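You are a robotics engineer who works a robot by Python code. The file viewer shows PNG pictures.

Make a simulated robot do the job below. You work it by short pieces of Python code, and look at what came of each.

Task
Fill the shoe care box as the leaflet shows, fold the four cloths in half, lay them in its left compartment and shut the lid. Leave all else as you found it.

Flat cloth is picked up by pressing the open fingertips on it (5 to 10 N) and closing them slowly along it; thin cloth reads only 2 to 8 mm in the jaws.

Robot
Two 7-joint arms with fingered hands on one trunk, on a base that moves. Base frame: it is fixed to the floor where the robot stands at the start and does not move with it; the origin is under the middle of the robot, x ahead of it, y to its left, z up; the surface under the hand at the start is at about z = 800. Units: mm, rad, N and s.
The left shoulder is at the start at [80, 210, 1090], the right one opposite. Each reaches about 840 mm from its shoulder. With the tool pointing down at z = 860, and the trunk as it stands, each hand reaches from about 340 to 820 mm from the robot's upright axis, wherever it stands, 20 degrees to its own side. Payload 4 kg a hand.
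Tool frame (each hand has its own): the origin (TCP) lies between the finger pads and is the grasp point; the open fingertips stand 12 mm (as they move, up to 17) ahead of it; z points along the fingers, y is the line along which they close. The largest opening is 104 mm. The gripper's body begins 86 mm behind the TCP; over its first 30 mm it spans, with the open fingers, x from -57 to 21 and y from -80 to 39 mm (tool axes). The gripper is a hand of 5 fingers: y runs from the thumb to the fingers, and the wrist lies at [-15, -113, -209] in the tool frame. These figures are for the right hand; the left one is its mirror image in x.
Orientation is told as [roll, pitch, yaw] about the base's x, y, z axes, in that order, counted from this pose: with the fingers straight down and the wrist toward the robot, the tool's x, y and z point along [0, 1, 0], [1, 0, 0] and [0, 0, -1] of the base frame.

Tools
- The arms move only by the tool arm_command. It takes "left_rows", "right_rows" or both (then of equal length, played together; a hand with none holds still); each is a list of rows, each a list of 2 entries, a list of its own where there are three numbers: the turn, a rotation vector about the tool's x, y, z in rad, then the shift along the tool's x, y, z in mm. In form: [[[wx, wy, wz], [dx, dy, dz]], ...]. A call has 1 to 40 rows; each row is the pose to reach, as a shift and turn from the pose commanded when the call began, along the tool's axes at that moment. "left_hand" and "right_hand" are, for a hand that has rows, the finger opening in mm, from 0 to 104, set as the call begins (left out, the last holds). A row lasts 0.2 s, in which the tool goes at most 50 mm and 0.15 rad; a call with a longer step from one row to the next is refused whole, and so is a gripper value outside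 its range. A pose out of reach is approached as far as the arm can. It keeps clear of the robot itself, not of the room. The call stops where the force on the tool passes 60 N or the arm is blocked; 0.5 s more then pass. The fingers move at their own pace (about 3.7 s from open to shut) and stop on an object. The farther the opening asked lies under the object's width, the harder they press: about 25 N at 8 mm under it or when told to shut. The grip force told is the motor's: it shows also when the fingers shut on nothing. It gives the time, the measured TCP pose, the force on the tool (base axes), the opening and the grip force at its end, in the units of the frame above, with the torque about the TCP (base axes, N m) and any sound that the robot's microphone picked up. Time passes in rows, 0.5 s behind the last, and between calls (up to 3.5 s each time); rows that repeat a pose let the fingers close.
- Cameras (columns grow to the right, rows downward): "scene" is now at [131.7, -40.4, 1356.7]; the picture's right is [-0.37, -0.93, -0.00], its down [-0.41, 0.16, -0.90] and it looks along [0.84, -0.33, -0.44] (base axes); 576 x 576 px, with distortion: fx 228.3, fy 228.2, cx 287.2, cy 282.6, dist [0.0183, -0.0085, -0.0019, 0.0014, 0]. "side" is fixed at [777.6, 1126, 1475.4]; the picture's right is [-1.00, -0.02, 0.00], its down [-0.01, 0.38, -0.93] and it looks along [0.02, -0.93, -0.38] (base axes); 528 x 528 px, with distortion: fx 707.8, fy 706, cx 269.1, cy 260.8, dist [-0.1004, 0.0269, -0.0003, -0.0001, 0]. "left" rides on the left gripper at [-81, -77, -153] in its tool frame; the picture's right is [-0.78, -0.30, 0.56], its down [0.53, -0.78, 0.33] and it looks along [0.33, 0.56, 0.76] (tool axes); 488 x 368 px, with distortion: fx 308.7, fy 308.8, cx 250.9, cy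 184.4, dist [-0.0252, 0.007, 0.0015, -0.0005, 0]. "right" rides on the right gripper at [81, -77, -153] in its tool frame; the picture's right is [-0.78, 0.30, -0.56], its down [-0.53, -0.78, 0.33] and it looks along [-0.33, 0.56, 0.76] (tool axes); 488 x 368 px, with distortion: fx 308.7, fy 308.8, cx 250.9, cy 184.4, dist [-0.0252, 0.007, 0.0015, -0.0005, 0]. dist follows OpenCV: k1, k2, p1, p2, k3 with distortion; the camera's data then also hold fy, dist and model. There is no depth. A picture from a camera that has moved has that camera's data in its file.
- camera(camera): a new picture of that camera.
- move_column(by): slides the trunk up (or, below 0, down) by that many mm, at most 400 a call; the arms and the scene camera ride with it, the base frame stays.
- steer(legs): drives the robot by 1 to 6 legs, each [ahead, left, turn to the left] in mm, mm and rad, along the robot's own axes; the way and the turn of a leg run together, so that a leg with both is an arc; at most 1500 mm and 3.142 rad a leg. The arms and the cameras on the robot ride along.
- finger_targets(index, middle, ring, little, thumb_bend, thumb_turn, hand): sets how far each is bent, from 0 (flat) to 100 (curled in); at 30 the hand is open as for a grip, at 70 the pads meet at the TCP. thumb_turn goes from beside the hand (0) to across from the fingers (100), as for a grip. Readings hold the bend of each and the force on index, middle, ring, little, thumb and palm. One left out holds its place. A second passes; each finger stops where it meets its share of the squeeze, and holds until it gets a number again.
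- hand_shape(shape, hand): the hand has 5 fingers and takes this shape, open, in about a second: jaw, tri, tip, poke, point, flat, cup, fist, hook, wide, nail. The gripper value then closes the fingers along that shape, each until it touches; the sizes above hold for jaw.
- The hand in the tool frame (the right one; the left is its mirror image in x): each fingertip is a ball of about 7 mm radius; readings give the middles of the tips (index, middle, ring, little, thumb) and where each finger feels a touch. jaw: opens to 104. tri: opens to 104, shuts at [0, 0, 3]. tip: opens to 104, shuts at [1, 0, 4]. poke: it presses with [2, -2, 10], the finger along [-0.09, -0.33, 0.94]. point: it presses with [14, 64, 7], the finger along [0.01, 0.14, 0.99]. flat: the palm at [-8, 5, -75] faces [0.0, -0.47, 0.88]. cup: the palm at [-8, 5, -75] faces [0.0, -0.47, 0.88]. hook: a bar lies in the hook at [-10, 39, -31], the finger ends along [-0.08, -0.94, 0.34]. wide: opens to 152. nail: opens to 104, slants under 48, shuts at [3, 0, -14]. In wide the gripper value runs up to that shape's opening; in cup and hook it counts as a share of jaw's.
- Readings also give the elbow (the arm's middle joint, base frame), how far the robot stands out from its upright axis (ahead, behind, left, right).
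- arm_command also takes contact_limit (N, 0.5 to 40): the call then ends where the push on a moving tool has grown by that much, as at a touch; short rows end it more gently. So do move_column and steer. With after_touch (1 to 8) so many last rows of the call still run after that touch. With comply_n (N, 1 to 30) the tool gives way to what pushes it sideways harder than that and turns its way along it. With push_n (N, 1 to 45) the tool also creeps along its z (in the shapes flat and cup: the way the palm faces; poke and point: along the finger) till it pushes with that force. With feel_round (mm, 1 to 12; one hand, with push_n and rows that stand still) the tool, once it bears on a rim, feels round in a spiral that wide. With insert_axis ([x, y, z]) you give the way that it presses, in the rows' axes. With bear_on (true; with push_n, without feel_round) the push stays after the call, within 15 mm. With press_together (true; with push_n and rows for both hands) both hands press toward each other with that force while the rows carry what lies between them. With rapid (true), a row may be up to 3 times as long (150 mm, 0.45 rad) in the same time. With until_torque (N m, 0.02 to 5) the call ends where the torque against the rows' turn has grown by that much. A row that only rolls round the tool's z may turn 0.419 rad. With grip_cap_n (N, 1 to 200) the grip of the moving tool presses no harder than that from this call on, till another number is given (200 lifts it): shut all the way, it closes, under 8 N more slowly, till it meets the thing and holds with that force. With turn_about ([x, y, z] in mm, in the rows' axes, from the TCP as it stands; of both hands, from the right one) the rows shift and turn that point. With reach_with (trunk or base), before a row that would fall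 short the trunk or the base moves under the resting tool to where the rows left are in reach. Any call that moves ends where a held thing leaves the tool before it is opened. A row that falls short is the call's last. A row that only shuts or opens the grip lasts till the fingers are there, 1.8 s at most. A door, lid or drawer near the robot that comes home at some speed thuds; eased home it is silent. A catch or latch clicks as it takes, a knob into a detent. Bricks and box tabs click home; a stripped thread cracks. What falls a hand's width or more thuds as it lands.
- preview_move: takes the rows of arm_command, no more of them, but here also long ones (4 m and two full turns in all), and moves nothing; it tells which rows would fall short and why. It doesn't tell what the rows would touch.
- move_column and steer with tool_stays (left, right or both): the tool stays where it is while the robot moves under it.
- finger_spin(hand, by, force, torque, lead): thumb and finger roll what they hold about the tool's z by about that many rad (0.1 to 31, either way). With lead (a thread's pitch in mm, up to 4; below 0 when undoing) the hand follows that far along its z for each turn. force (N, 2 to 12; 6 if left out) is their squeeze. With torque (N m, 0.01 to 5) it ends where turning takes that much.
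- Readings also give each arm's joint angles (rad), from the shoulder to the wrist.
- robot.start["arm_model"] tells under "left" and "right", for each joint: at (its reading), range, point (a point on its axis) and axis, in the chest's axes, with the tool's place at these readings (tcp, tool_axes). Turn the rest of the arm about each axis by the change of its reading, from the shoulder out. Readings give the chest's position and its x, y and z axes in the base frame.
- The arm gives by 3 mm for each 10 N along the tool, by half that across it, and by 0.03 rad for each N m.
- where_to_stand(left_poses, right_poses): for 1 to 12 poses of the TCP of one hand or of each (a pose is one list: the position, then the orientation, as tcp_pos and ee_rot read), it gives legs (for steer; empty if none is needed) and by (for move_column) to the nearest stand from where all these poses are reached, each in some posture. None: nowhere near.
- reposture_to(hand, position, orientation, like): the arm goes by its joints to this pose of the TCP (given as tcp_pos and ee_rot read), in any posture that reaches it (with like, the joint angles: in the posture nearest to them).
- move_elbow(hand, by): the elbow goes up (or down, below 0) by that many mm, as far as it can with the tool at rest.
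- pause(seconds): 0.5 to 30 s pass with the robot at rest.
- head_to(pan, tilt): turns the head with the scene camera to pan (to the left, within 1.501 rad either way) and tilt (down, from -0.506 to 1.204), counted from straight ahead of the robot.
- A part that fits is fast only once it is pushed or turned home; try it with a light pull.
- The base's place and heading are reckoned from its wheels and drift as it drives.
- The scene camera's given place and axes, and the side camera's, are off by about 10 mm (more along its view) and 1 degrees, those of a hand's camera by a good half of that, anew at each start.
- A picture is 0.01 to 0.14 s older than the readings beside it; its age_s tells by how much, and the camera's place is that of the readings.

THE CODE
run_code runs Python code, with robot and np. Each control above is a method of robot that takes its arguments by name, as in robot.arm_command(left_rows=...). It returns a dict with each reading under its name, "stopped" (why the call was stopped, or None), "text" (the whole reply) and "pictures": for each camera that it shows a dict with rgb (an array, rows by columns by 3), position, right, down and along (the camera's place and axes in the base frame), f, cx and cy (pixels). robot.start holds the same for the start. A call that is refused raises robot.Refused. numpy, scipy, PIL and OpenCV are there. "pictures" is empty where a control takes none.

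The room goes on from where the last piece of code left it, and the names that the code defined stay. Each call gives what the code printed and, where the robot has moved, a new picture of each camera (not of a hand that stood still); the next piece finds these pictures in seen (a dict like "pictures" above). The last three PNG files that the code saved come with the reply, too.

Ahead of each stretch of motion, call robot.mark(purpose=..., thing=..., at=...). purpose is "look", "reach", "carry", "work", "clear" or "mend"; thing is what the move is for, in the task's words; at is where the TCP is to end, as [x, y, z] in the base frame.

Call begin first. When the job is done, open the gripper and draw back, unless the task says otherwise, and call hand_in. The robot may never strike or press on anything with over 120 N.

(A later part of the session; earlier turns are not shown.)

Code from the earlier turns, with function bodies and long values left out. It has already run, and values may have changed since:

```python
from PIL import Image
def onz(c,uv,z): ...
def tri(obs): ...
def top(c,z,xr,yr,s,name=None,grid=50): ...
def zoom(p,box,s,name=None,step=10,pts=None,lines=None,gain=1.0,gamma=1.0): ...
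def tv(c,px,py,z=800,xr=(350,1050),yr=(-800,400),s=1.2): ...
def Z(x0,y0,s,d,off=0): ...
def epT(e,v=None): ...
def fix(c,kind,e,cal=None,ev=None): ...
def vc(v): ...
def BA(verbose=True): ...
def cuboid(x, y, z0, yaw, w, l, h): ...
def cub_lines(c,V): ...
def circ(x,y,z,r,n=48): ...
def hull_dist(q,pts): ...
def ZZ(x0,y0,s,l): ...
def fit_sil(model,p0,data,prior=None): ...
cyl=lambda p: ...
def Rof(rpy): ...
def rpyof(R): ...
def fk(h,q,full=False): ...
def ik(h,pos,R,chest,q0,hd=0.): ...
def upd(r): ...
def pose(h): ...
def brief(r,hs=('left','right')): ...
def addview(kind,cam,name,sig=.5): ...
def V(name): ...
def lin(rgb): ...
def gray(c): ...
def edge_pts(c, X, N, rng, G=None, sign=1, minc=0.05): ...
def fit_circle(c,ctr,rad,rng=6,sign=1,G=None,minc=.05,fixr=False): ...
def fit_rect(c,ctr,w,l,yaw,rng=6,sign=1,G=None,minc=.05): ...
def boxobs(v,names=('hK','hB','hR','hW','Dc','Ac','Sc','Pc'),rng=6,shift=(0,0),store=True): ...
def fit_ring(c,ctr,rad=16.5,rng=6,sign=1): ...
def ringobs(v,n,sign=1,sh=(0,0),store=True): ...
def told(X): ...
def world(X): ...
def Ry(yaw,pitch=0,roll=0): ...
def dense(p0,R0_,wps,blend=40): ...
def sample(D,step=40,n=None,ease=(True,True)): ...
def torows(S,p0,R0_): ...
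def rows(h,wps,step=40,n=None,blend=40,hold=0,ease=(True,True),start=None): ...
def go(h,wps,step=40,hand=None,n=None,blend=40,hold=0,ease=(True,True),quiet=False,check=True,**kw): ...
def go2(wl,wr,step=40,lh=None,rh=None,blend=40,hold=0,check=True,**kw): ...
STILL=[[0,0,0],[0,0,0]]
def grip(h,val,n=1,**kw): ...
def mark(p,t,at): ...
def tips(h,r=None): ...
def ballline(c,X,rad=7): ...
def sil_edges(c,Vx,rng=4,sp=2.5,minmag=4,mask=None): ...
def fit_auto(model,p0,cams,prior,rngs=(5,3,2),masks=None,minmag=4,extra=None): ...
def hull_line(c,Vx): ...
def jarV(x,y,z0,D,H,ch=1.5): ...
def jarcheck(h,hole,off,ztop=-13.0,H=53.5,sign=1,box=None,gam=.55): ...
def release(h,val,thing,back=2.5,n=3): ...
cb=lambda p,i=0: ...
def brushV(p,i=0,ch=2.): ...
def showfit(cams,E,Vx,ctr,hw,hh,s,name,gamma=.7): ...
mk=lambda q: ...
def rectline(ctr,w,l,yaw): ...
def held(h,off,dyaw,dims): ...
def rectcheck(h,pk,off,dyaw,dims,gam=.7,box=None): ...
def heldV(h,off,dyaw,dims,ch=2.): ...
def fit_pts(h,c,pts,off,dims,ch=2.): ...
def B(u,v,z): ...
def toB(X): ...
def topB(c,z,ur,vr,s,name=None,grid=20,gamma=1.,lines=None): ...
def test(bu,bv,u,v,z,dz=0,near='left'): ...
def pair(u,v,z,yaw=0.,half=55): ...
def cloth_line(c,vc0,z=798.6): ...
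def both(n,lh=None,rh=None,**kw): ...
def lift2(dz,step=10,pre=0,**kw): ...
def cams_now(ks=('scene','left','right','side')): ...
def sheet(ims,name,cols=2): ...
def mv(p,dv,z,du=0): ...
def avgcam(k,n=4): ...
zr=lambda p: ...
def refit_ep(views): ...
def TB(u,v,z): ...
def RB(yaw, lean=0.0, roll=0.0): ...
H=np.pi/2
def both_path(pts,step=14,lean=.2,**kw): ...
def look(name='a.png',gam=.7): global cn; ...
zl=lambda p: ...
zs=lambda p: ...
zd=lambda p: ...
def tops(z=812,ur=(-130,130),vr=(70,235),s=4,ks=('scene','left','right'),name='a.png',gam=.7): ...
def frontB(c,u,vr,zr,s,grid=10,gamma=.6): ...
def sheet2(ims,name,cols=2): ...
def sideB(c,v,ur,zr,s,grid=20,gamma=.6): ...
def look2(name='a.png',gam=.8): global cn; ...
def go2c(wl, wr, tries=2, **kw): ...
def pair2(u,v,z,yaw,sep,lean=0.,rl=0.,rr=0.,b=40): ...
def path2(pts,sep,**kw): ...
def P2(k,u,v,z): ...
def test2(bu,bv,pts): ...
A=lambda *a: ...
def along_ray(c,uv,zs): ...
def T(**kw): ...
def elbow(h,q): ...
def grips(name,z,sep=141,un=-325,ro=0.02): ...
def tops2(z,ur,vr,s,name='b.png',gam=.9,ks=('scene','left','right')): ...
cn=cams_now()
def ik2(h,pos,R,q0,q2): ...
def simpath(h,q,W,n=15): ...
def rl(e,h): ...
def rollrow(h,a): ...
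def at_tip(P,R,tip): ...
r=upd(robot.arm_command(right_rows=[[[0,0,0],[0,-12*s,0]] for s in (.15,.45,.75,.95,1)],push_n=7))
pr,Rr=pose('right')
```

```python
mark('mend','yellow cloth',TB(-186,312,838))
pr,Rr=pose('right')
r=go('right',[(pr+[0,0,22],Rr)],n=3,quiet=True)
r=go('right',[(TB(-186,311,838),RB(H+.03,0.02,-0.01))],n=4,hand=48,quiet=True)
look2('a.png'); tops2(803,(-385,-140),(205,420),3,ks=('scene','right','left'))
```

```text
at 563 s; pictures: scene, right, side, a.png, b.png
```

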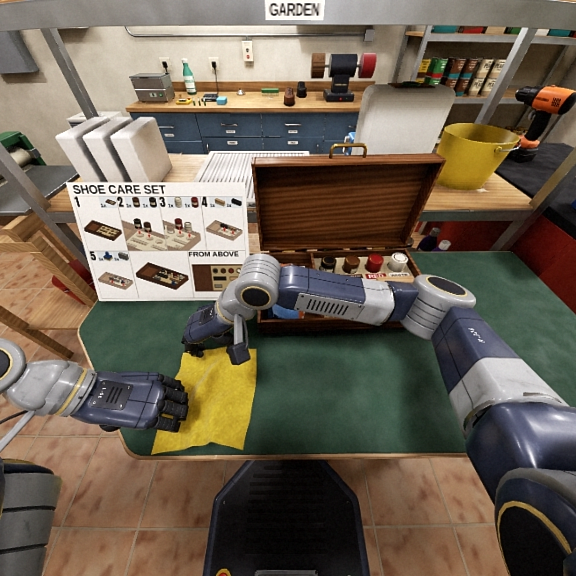

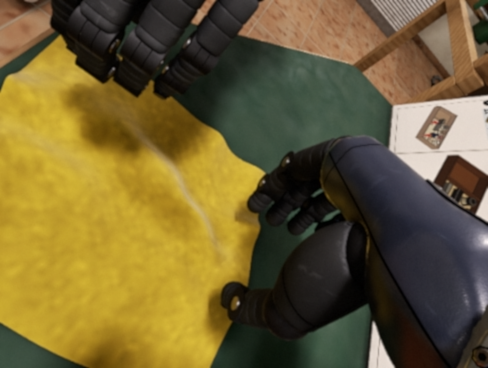

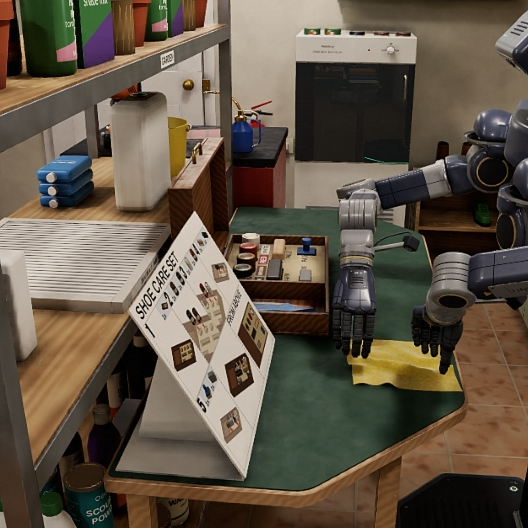

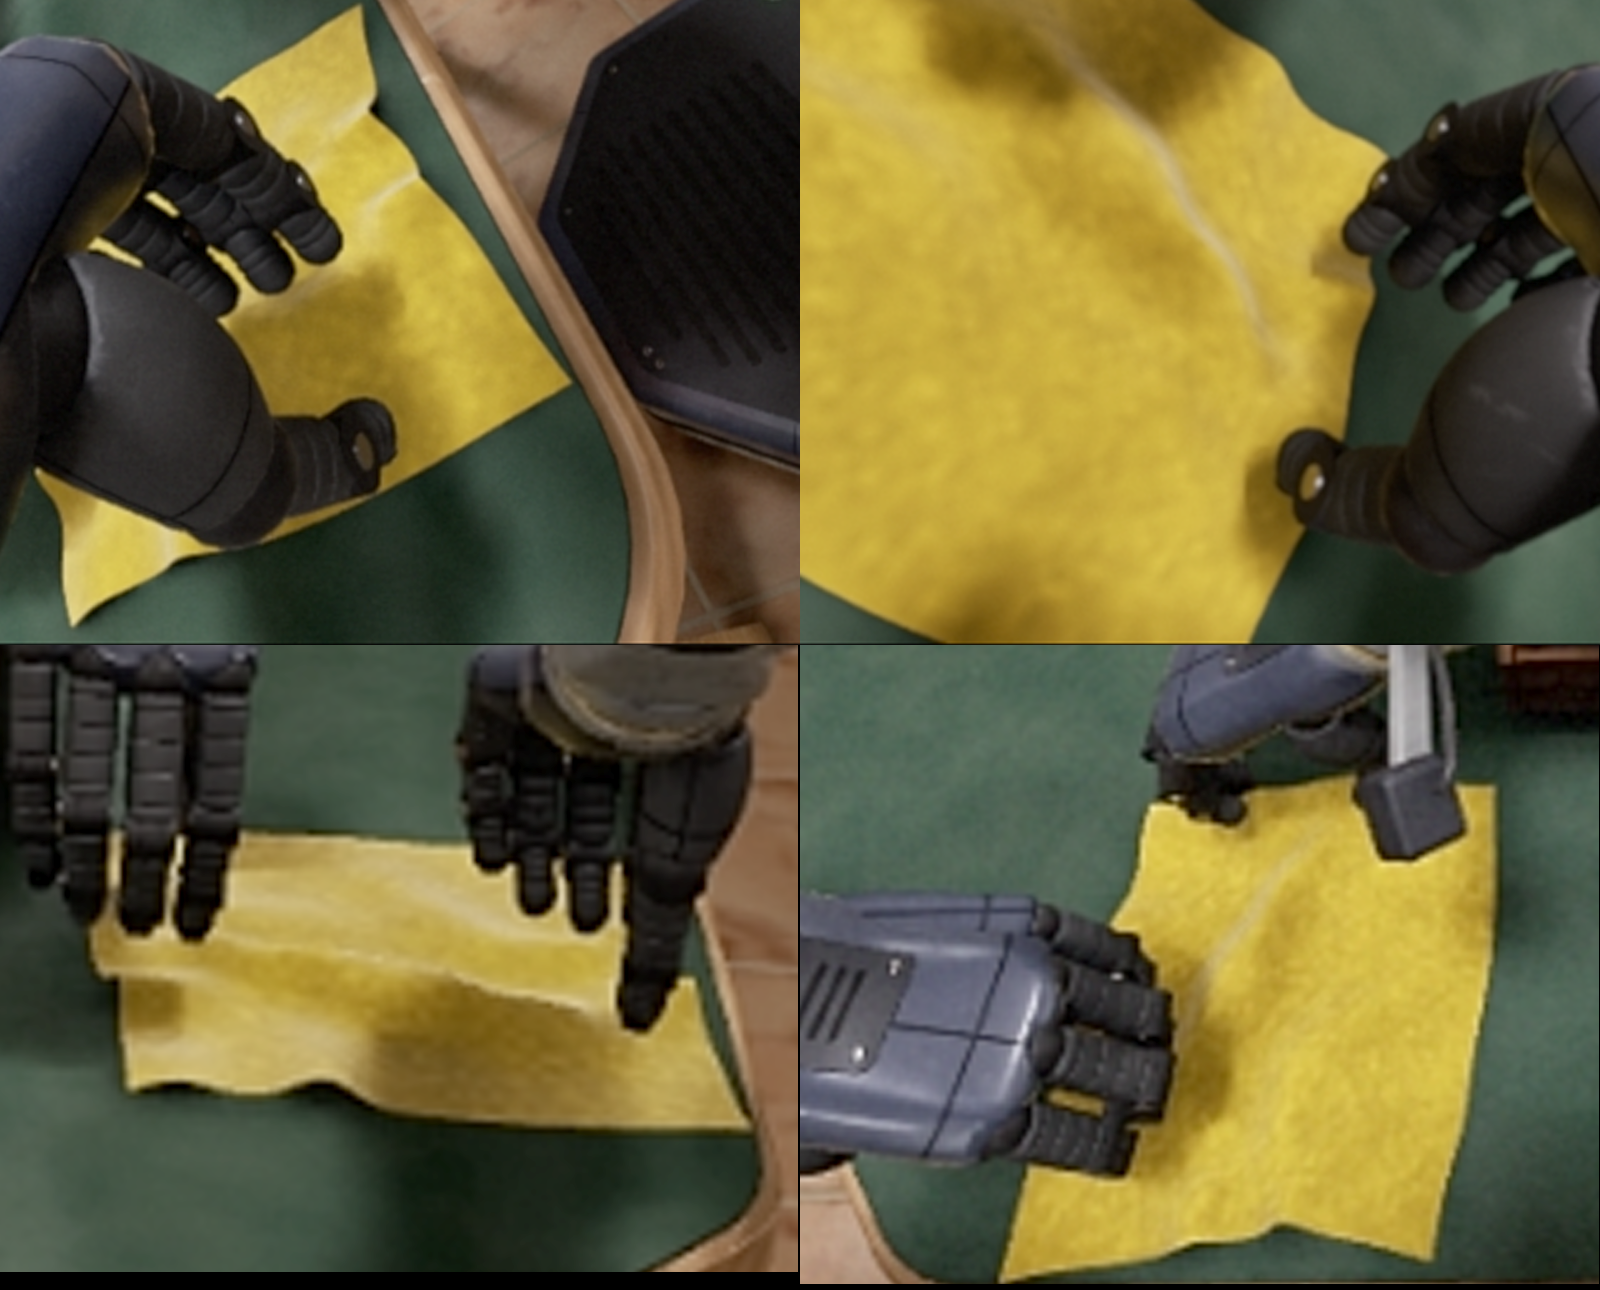

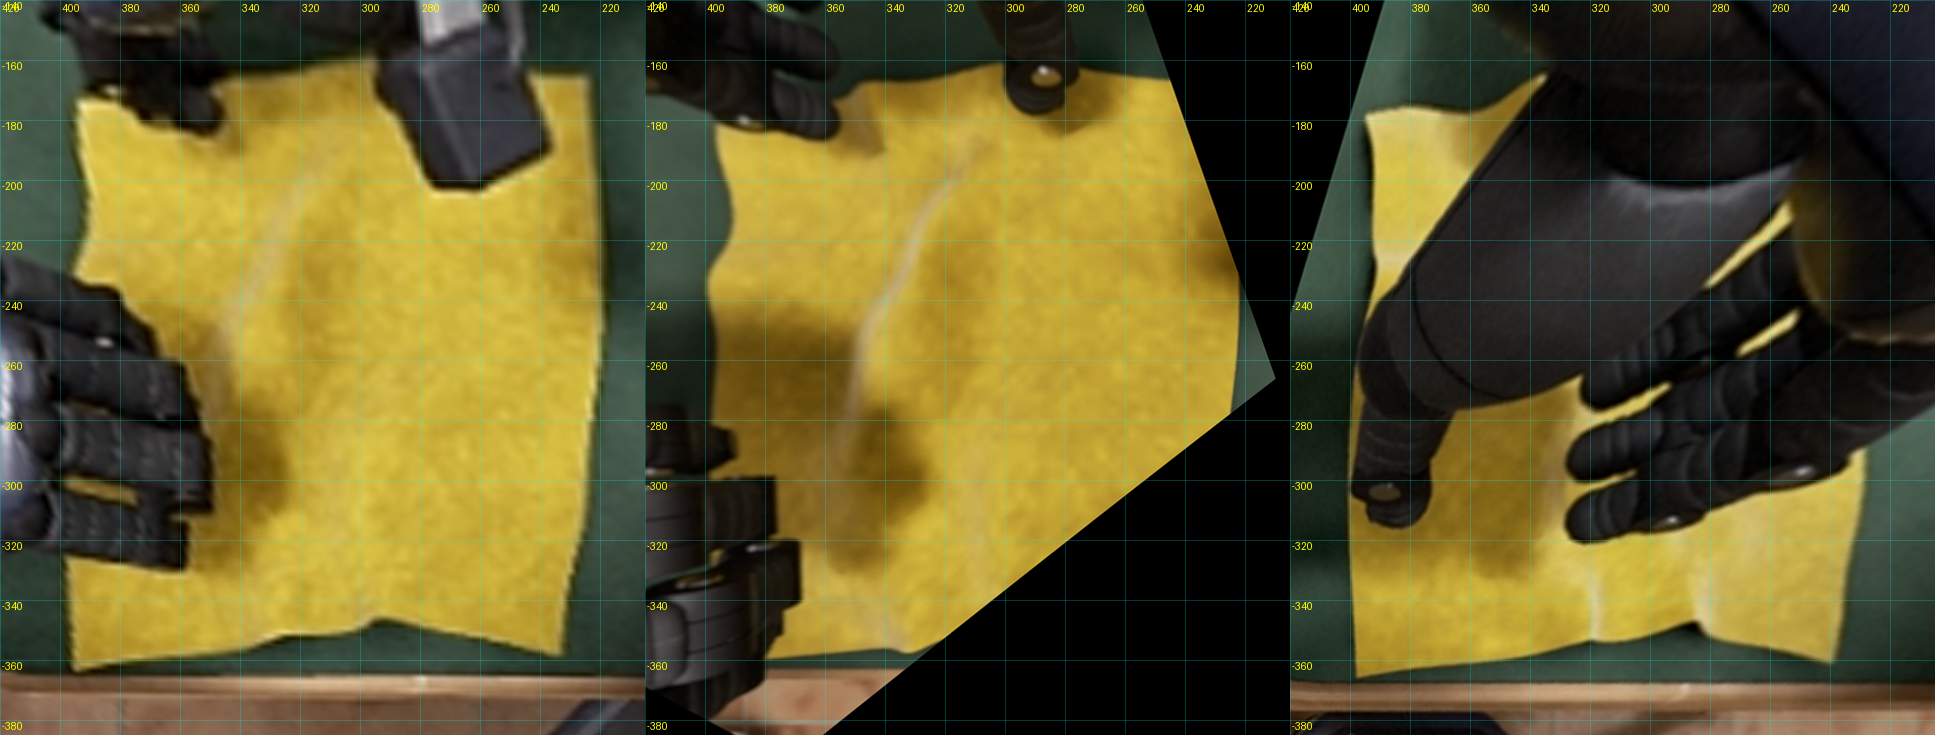

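```python
import inspect
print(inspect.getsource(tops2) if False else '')
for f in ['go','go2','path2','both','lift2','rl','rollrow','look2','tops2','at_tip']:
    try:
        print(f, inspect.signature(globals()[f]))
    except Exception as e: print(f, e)
print(pose('left'), pose('right'))
tops2(799.5,(-385,-140),(205,420),3)
```

```text
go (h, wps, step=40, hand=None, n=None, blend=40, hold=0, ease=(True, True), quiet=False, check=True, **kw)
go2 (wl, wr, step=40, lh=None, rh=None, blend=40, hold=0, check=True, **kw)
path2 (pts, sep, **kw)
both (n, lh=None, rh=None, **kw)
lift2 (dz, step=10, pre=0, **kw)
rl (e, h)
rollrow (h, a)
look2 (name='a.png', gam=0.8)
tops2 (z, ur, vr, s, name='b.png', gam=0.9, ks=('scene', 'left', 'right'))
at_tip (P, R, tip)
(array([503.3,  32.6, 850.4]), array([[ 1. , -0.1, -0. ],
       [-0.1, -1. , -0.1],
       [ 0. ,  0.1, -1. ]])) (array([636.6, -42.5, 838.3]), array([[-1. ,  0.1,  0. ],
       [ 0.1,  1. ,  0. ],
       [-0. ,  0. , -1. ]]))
at 563 s; pictures: b.png
```

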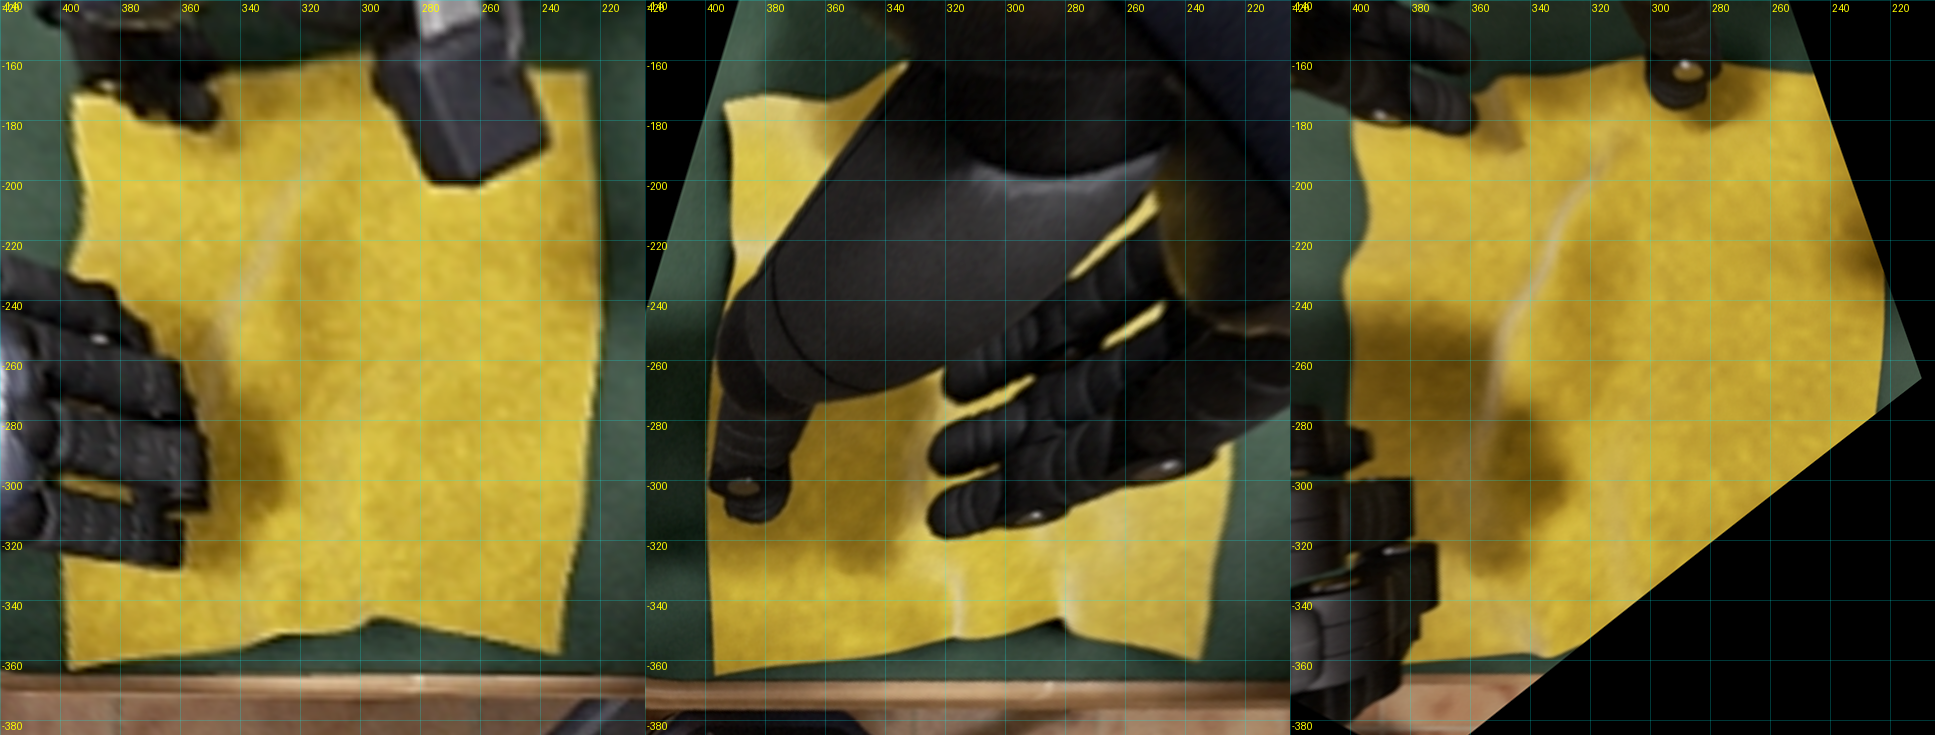

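```python
P,R=pose('right'); print(toB(P))
for yaw,lean,roll in [(H+.03,0,0),(H+.03,0,-.01),(H+.03,.03,-.025),(H+.03,.03,-.01),(H+.03,0,-.02)]:
    from scipy.spatial.transform import Rotation as Rot
    print(yaw,lean,roll, Rot.from_matrix(R.T@RB(yaw,lean,roll)).as_rotvec().round(4))
print(STILL, rollrow('right',0.01))
```

```text
[-185.7  309.2  838.3]
1.6007963267948966 0 0 [0. 0. 0.]
1.6007963267948966 0 -0.01 [-0.  0.  0.]
1.6007963267948966 0.03 -0.025 [-0. -0.  0.]
1.6007963267948966 0.03 -0.01 [-0. -0.  0.]
1.6007963267948966 0 -0.02 [-0.  0.  0.]
[[0, 0, 0], [0, 0, 0]] [[np.float64(0.009993923595765453), np.float64(0.0003111363029268313), np.float64(-0.00015711576315481082)], [0, 0, 0]]
at 563 s; pictures: none, as the robot has not moved
```

```python
np.set_printoptions(precision=3,suppress=True)
print(Rot.from_matrix(R.T@RB(H+.03,0,0)).as_rotvec())
np.set_printoptions(precision=1,suppress=True)
mark('reach','yellow cloth',TB(-186,310,812))
r=go('right',[(TB(-186,310,815),RB(H+.03,0.01,-.015))],step=10,quiet=True)
rl(r,'right')
r=robot.arm_command(right_rows=[STILL]*5,push_n=9); upd(r); rl(r,'right'); print(toB(pose('right')[0]))
print(r['text'])
```

```text
[0.009 0.016 0.001]
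[-185.8  308.3  811.9]
clock: 565.7
left_tcp_pos: [503.0, 32.5, 850.4]
left_ee_rot: [0.003, -0.054, -1.662]
left_wrist_force: [0.2, -0.4, 0.9]
left_mean force: [0.16, -0.39, 0.86]
left_ft_torque: [0.04, -0.01, -0.06]
left_opening: 34.4
left_grasp_force: 0.0
left_shape: jaw
left_bend: [56.0, 56.0, 56.0, 56.0, 56.0, 100.0]
left_finger forces: [0.0, 0.0, 0.0, 0.0, 0.0, 0.1]
left_fingertips: [[-6.5, 24.9, 3.5], [11.2, 26.0, 3.6], [26.8, 26.0, 0.7], [41.8, 27.2, -12.1], [0.1, -26.8, 2.4]]
left_joint angles: [1.843, 1.784, -1.894, 2.339, 2.262, -0.977, -1.466]
left_elbow: [302.0, 321.0, 1164.0]
right_tcp_pos: [636.5, -43.3, 811.9]
right_ee_rot: [-0.016, -0.012, 1.513]
right_wrist_force: [-1.2, -1.0, 9.2]
right_mean force: [-0.95, -1.06, 4.83]
right_ft_torque: [-0.18, -0.22, 0.02]
right_opening: 47.6
right_grasp_force: 0.0
right_shape: jaw
right_bend: [51.0, 52.0, 52.0, 52.0, 50.0, 100.0]
right_finger forces: [0.0, 0.0, 0.1, 0.1, 0.0, 0.0]
right_fingertips: [[5.6, 31.6, 4.3], [-11.1, 30.8, 3.7], [-27.6, 31.7, 0.0], [-41.9, 32.9, -12.7], [0.5, -30.4, 3.7]]
right_joint angles: [0.11, 1.173, -1.457, 1.625, 1.258, -1.042, -0.161]
right_elbow: [601.0, -455.0, 976.0]
right joints allow a turn about the tool's z of: [3.142, -2.618]
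trunk travel left (down, up): [-469.0, 371.0]
robot x, y, heading: [276.9, -165.4, -0.099]
stands out: [420.0, 270.0, 550.0, 320.0]
chest position: [275.8, -163.4, 1093.9]
chest axes: [[0.9958, -0.0915, -0.0013], [0.0915, 0.9958, -0.001], [0.0014, 0.0009, 1.0]]
head pan, tilt: [0.0, 0.85]
at 566 s; pictures: scene, right, side
```

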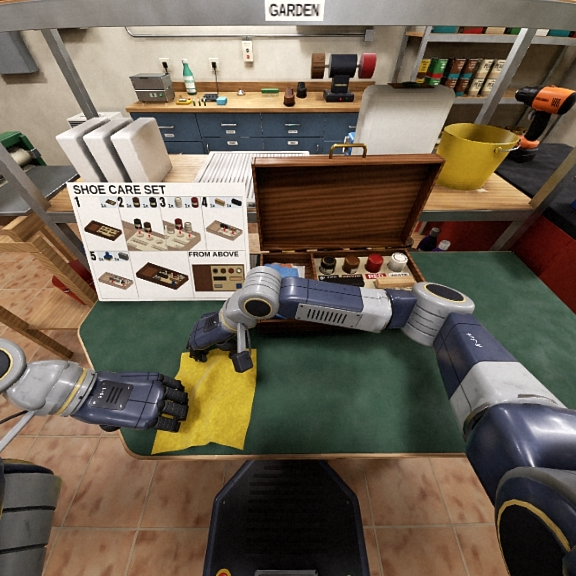

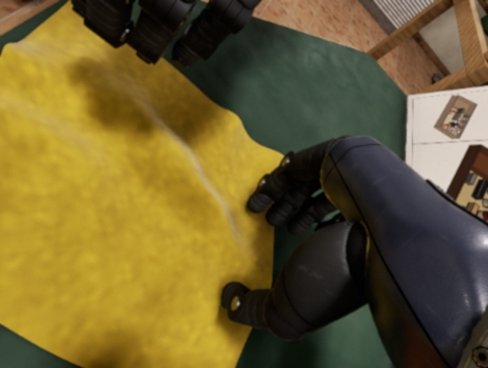

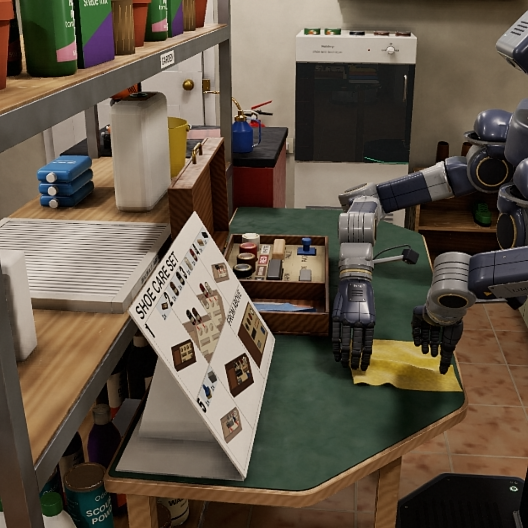

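```python
print(rl(r,'right'))
P,R=pose('right')
for t in r['right_fingertips']: print(toB(P+R@np.array(t)))
tops2(799.5,(-385,-140),(205,420),3)
```

```text
r z811.9 rot[-0.016, -0.012] F[-1.2, -1.0, 9.2] Tx-0.18 op47.6 tipz[807.9, 808.7, 812.7, 807.8] y31.6,-30.4 ff[0.0, 0.0, 0.0]
[-192.1  339.8  807.9]
[-175.4  339.5  808.7]
[-159.   340.7  812.7]
[-145.   342.2  825.7]
[-185.4  278.   807.8]
at 566 s; pictures: b.png
```

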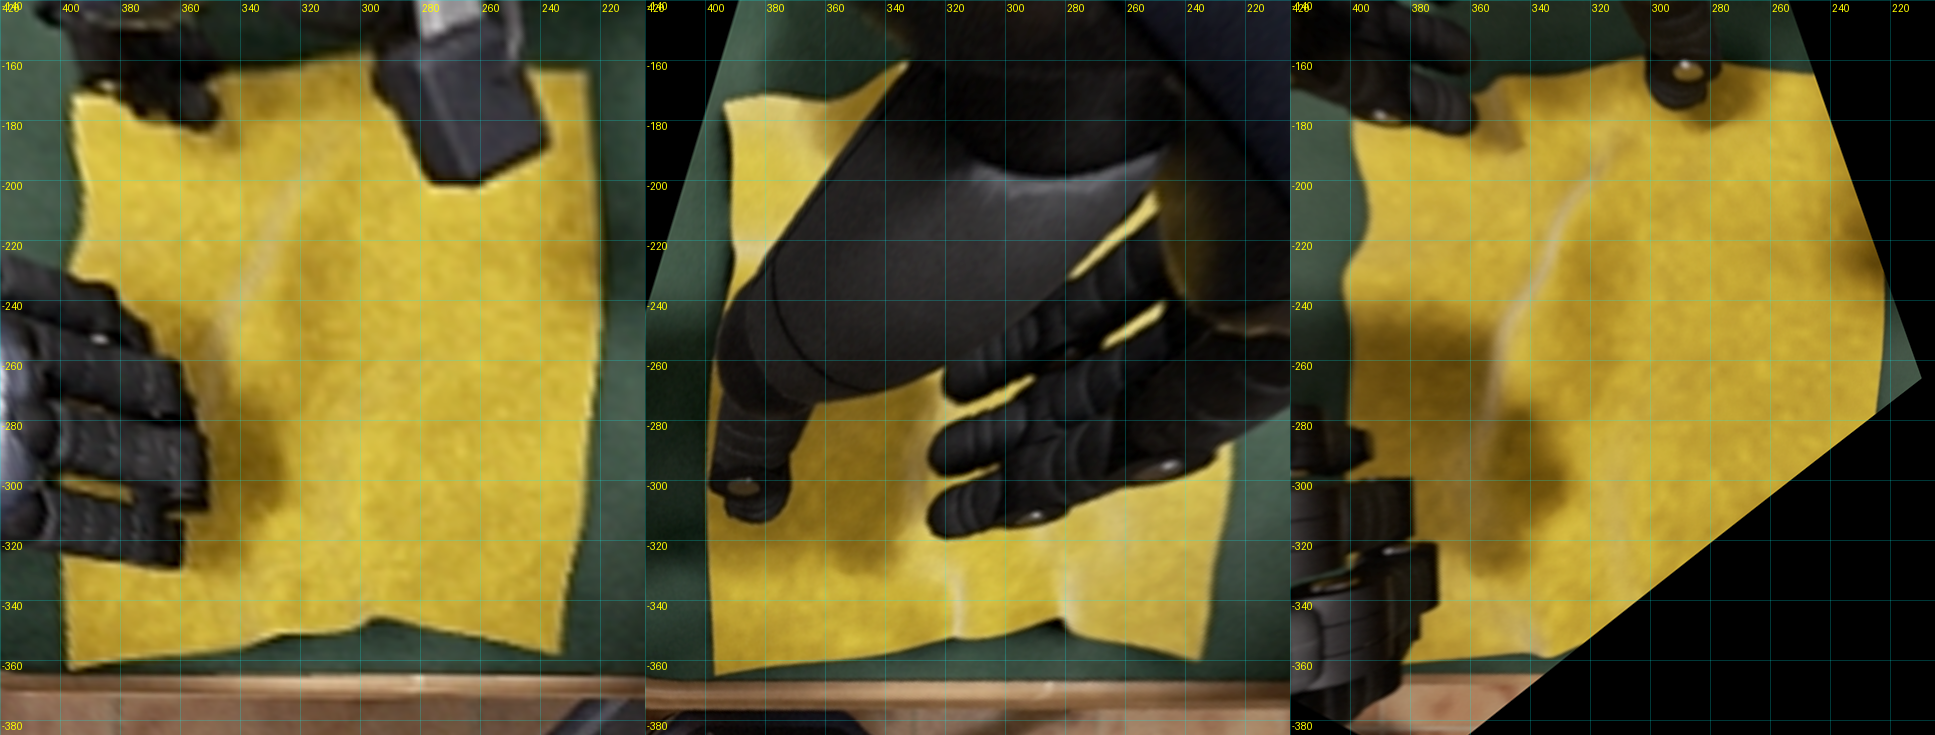

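```python
mark('work','yellow cloth',TB(-186,309,812))
row=rollrow('right',0.016)
r=robot.arm_command(right_rows=[row]*3,push_n=9); upd(r); print(rl(r,'right'))
r=robot.arm_command(right_rows=[STILL]*4,push_n=9,right_hand=32); upd(r); print(rl(r,'right'))
cams_now()
P,R=pose('right')
for t in r['right_fingertips']: print(toB(P+R@np.array(t)))
tops2(799.5,(-385,-140),(205,420),3)
```

```text
r z811.7 rot[-0.014, -0.002] F[-0.8, -1.4, 7.0] Tx0.14 op48.2 tipz[807.4, 808.2, 812.1, 808.6] y31.6,-33.2 ff[0.4, 0.0, 0.1]
r z810.5 rot[-0.016, -0.007] F[-0.3, 0.4, 8.7] Tx0.09 op20.4 tipz[806.8, 808.1, 811.0, 809.0] y12.8,-13.2 ff[0.3, 0.1, 0.0]
[-190.9  322.3  806.8]
[-174.7  325.1  808.1]
[-157.9  320.3  811. ]
[-142.3  323.7  823.1]
[-186.3  296.3  809. ]
at 569 s; pictures: scene, right, side, b.png
```

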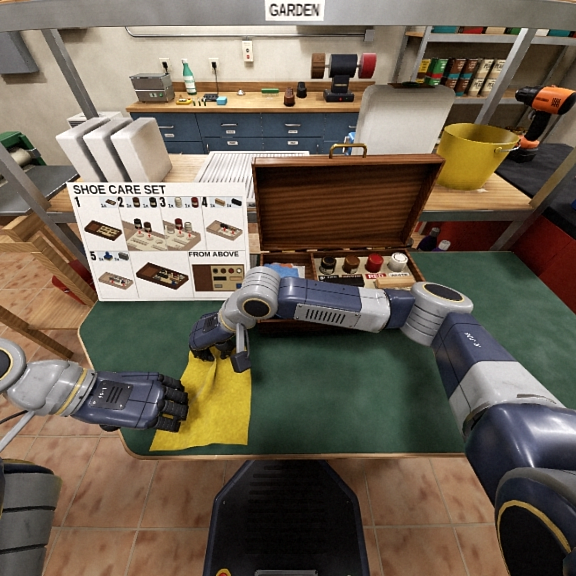

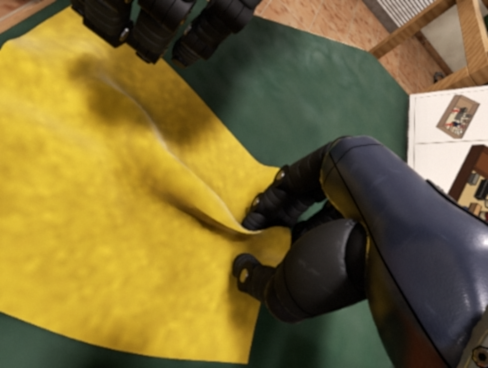

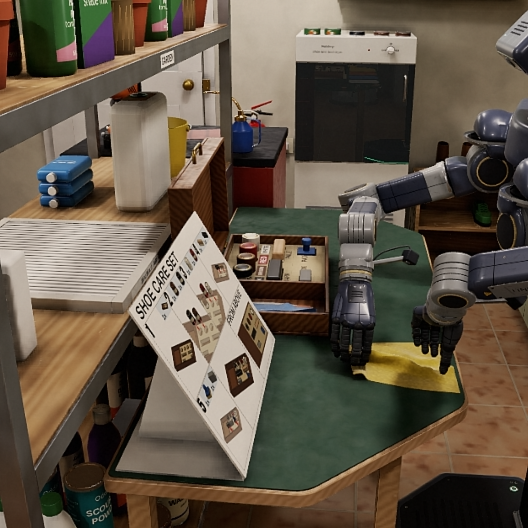

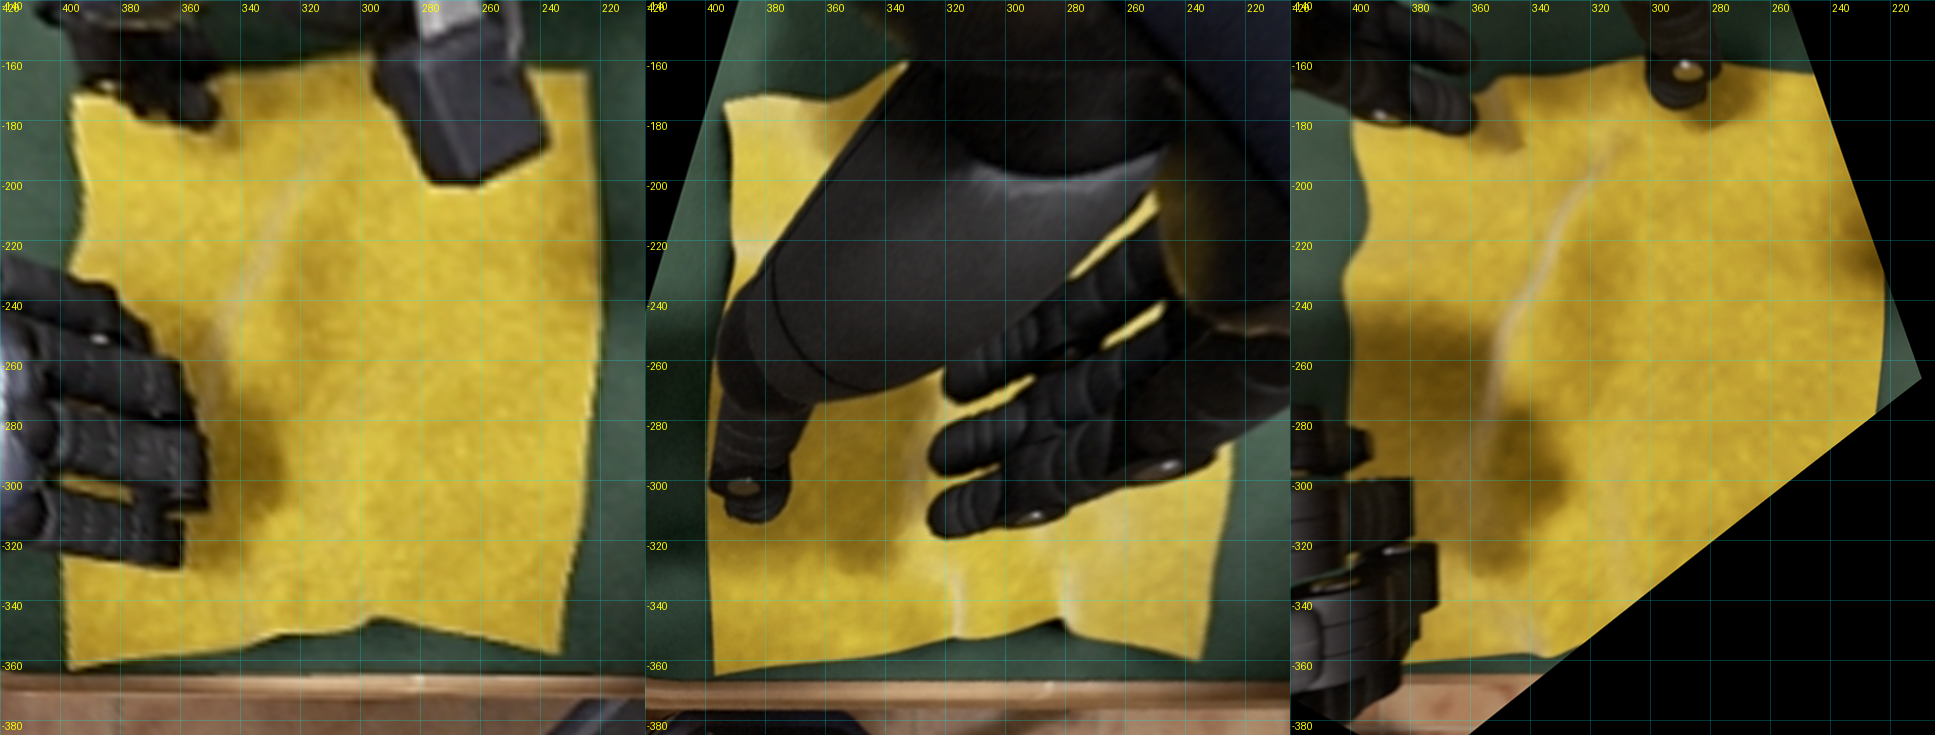

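```python
cn=cams_now()
tops2(799.5,(-385,-140),(205,420),3)
look2('a.png')
```

```text
at 569 s; pictures: b.png, a.png
```

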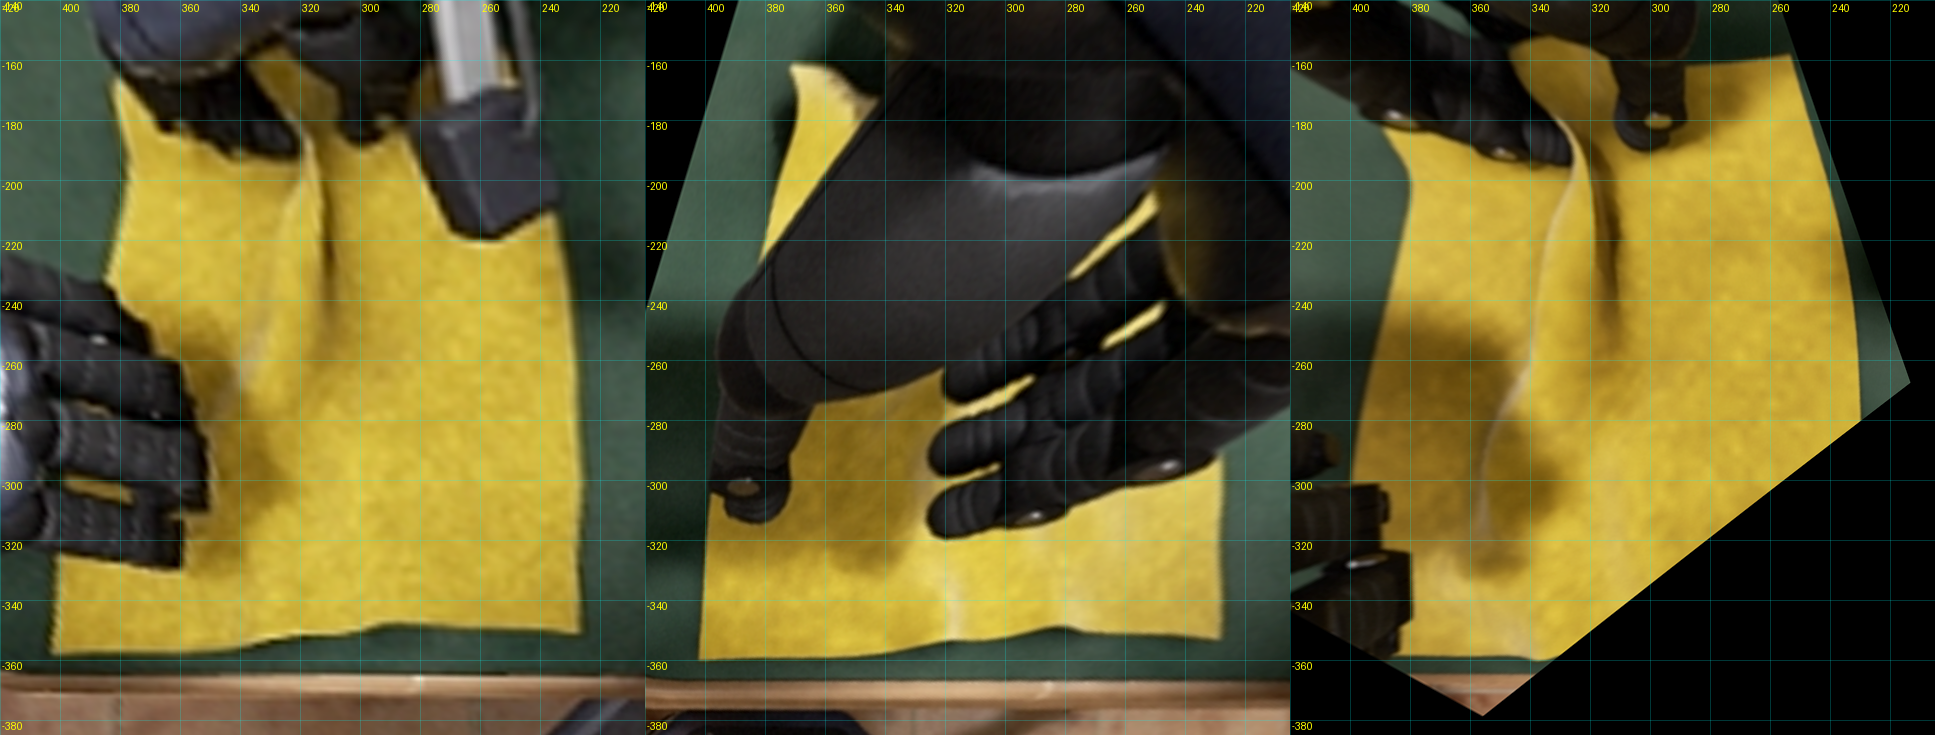

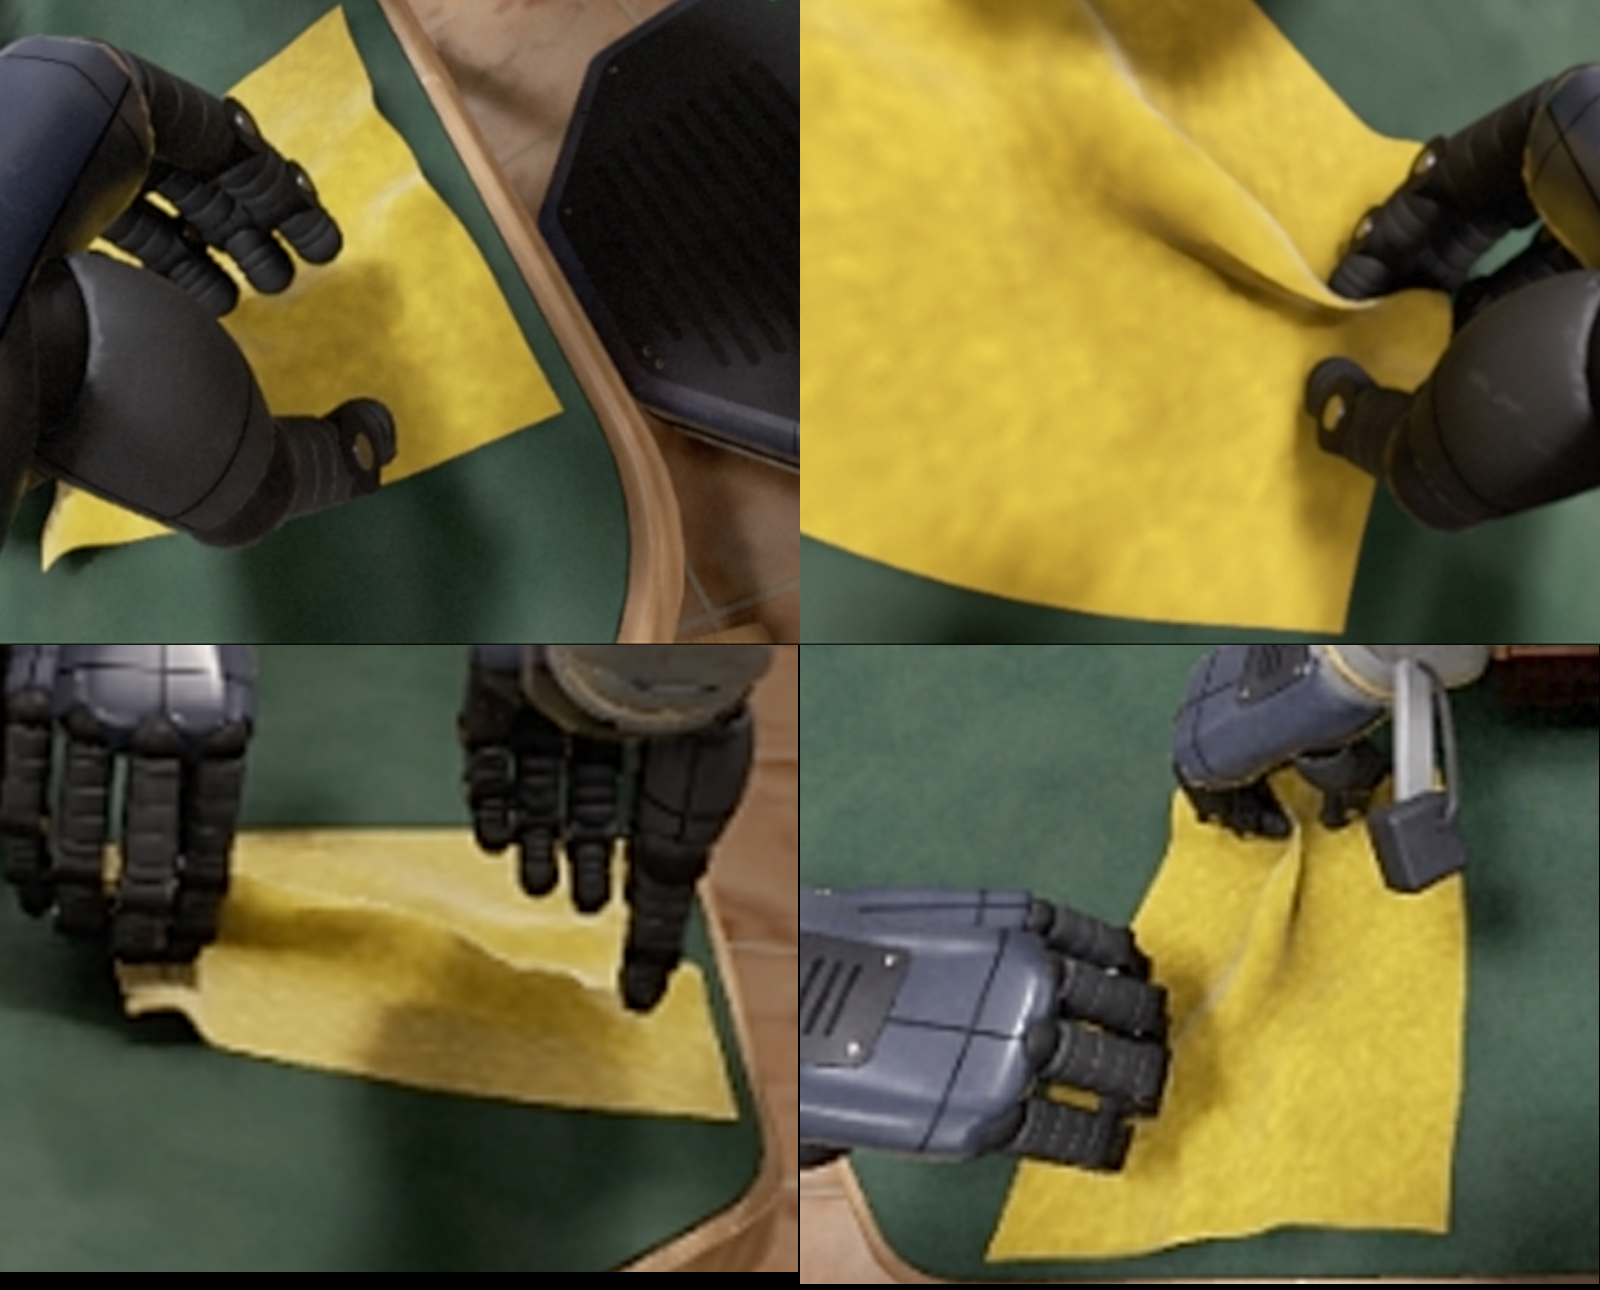

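```python
r=robot.arm_command(right_rows=[STILL]*6,push_n=6,right_hand=0); upd(r); print(rl(r,'right'), r['right_grasp_force'], r['stopped'])
cn=cams_now()
P,R=pose('right')
for t in r['right_fingertips']: print(toB(P+R@np.array(t)))
tops2(799.5,(-385,-140),(205,420),3)
look2('a.png')
```

```text
r z811.8 rot[-0.016, -0.005] F[0.0, -0.2, 7.2] Tx0.01 op3.6 tipz[807.8, 809.6, 813.1, 812.2] y10.4,-3.2 ff[0.5, 0.0, 0.0] 19.9 None
[-192.   319.4  807.8]
[-174.1  314.7  809.6]
[-157.4  312.9  813.1]
[-142.3  315.8  825. ]
[-187.1  305.9  812.2]
at 571 s; pictures: scene, right, side, b.png, a.png
```

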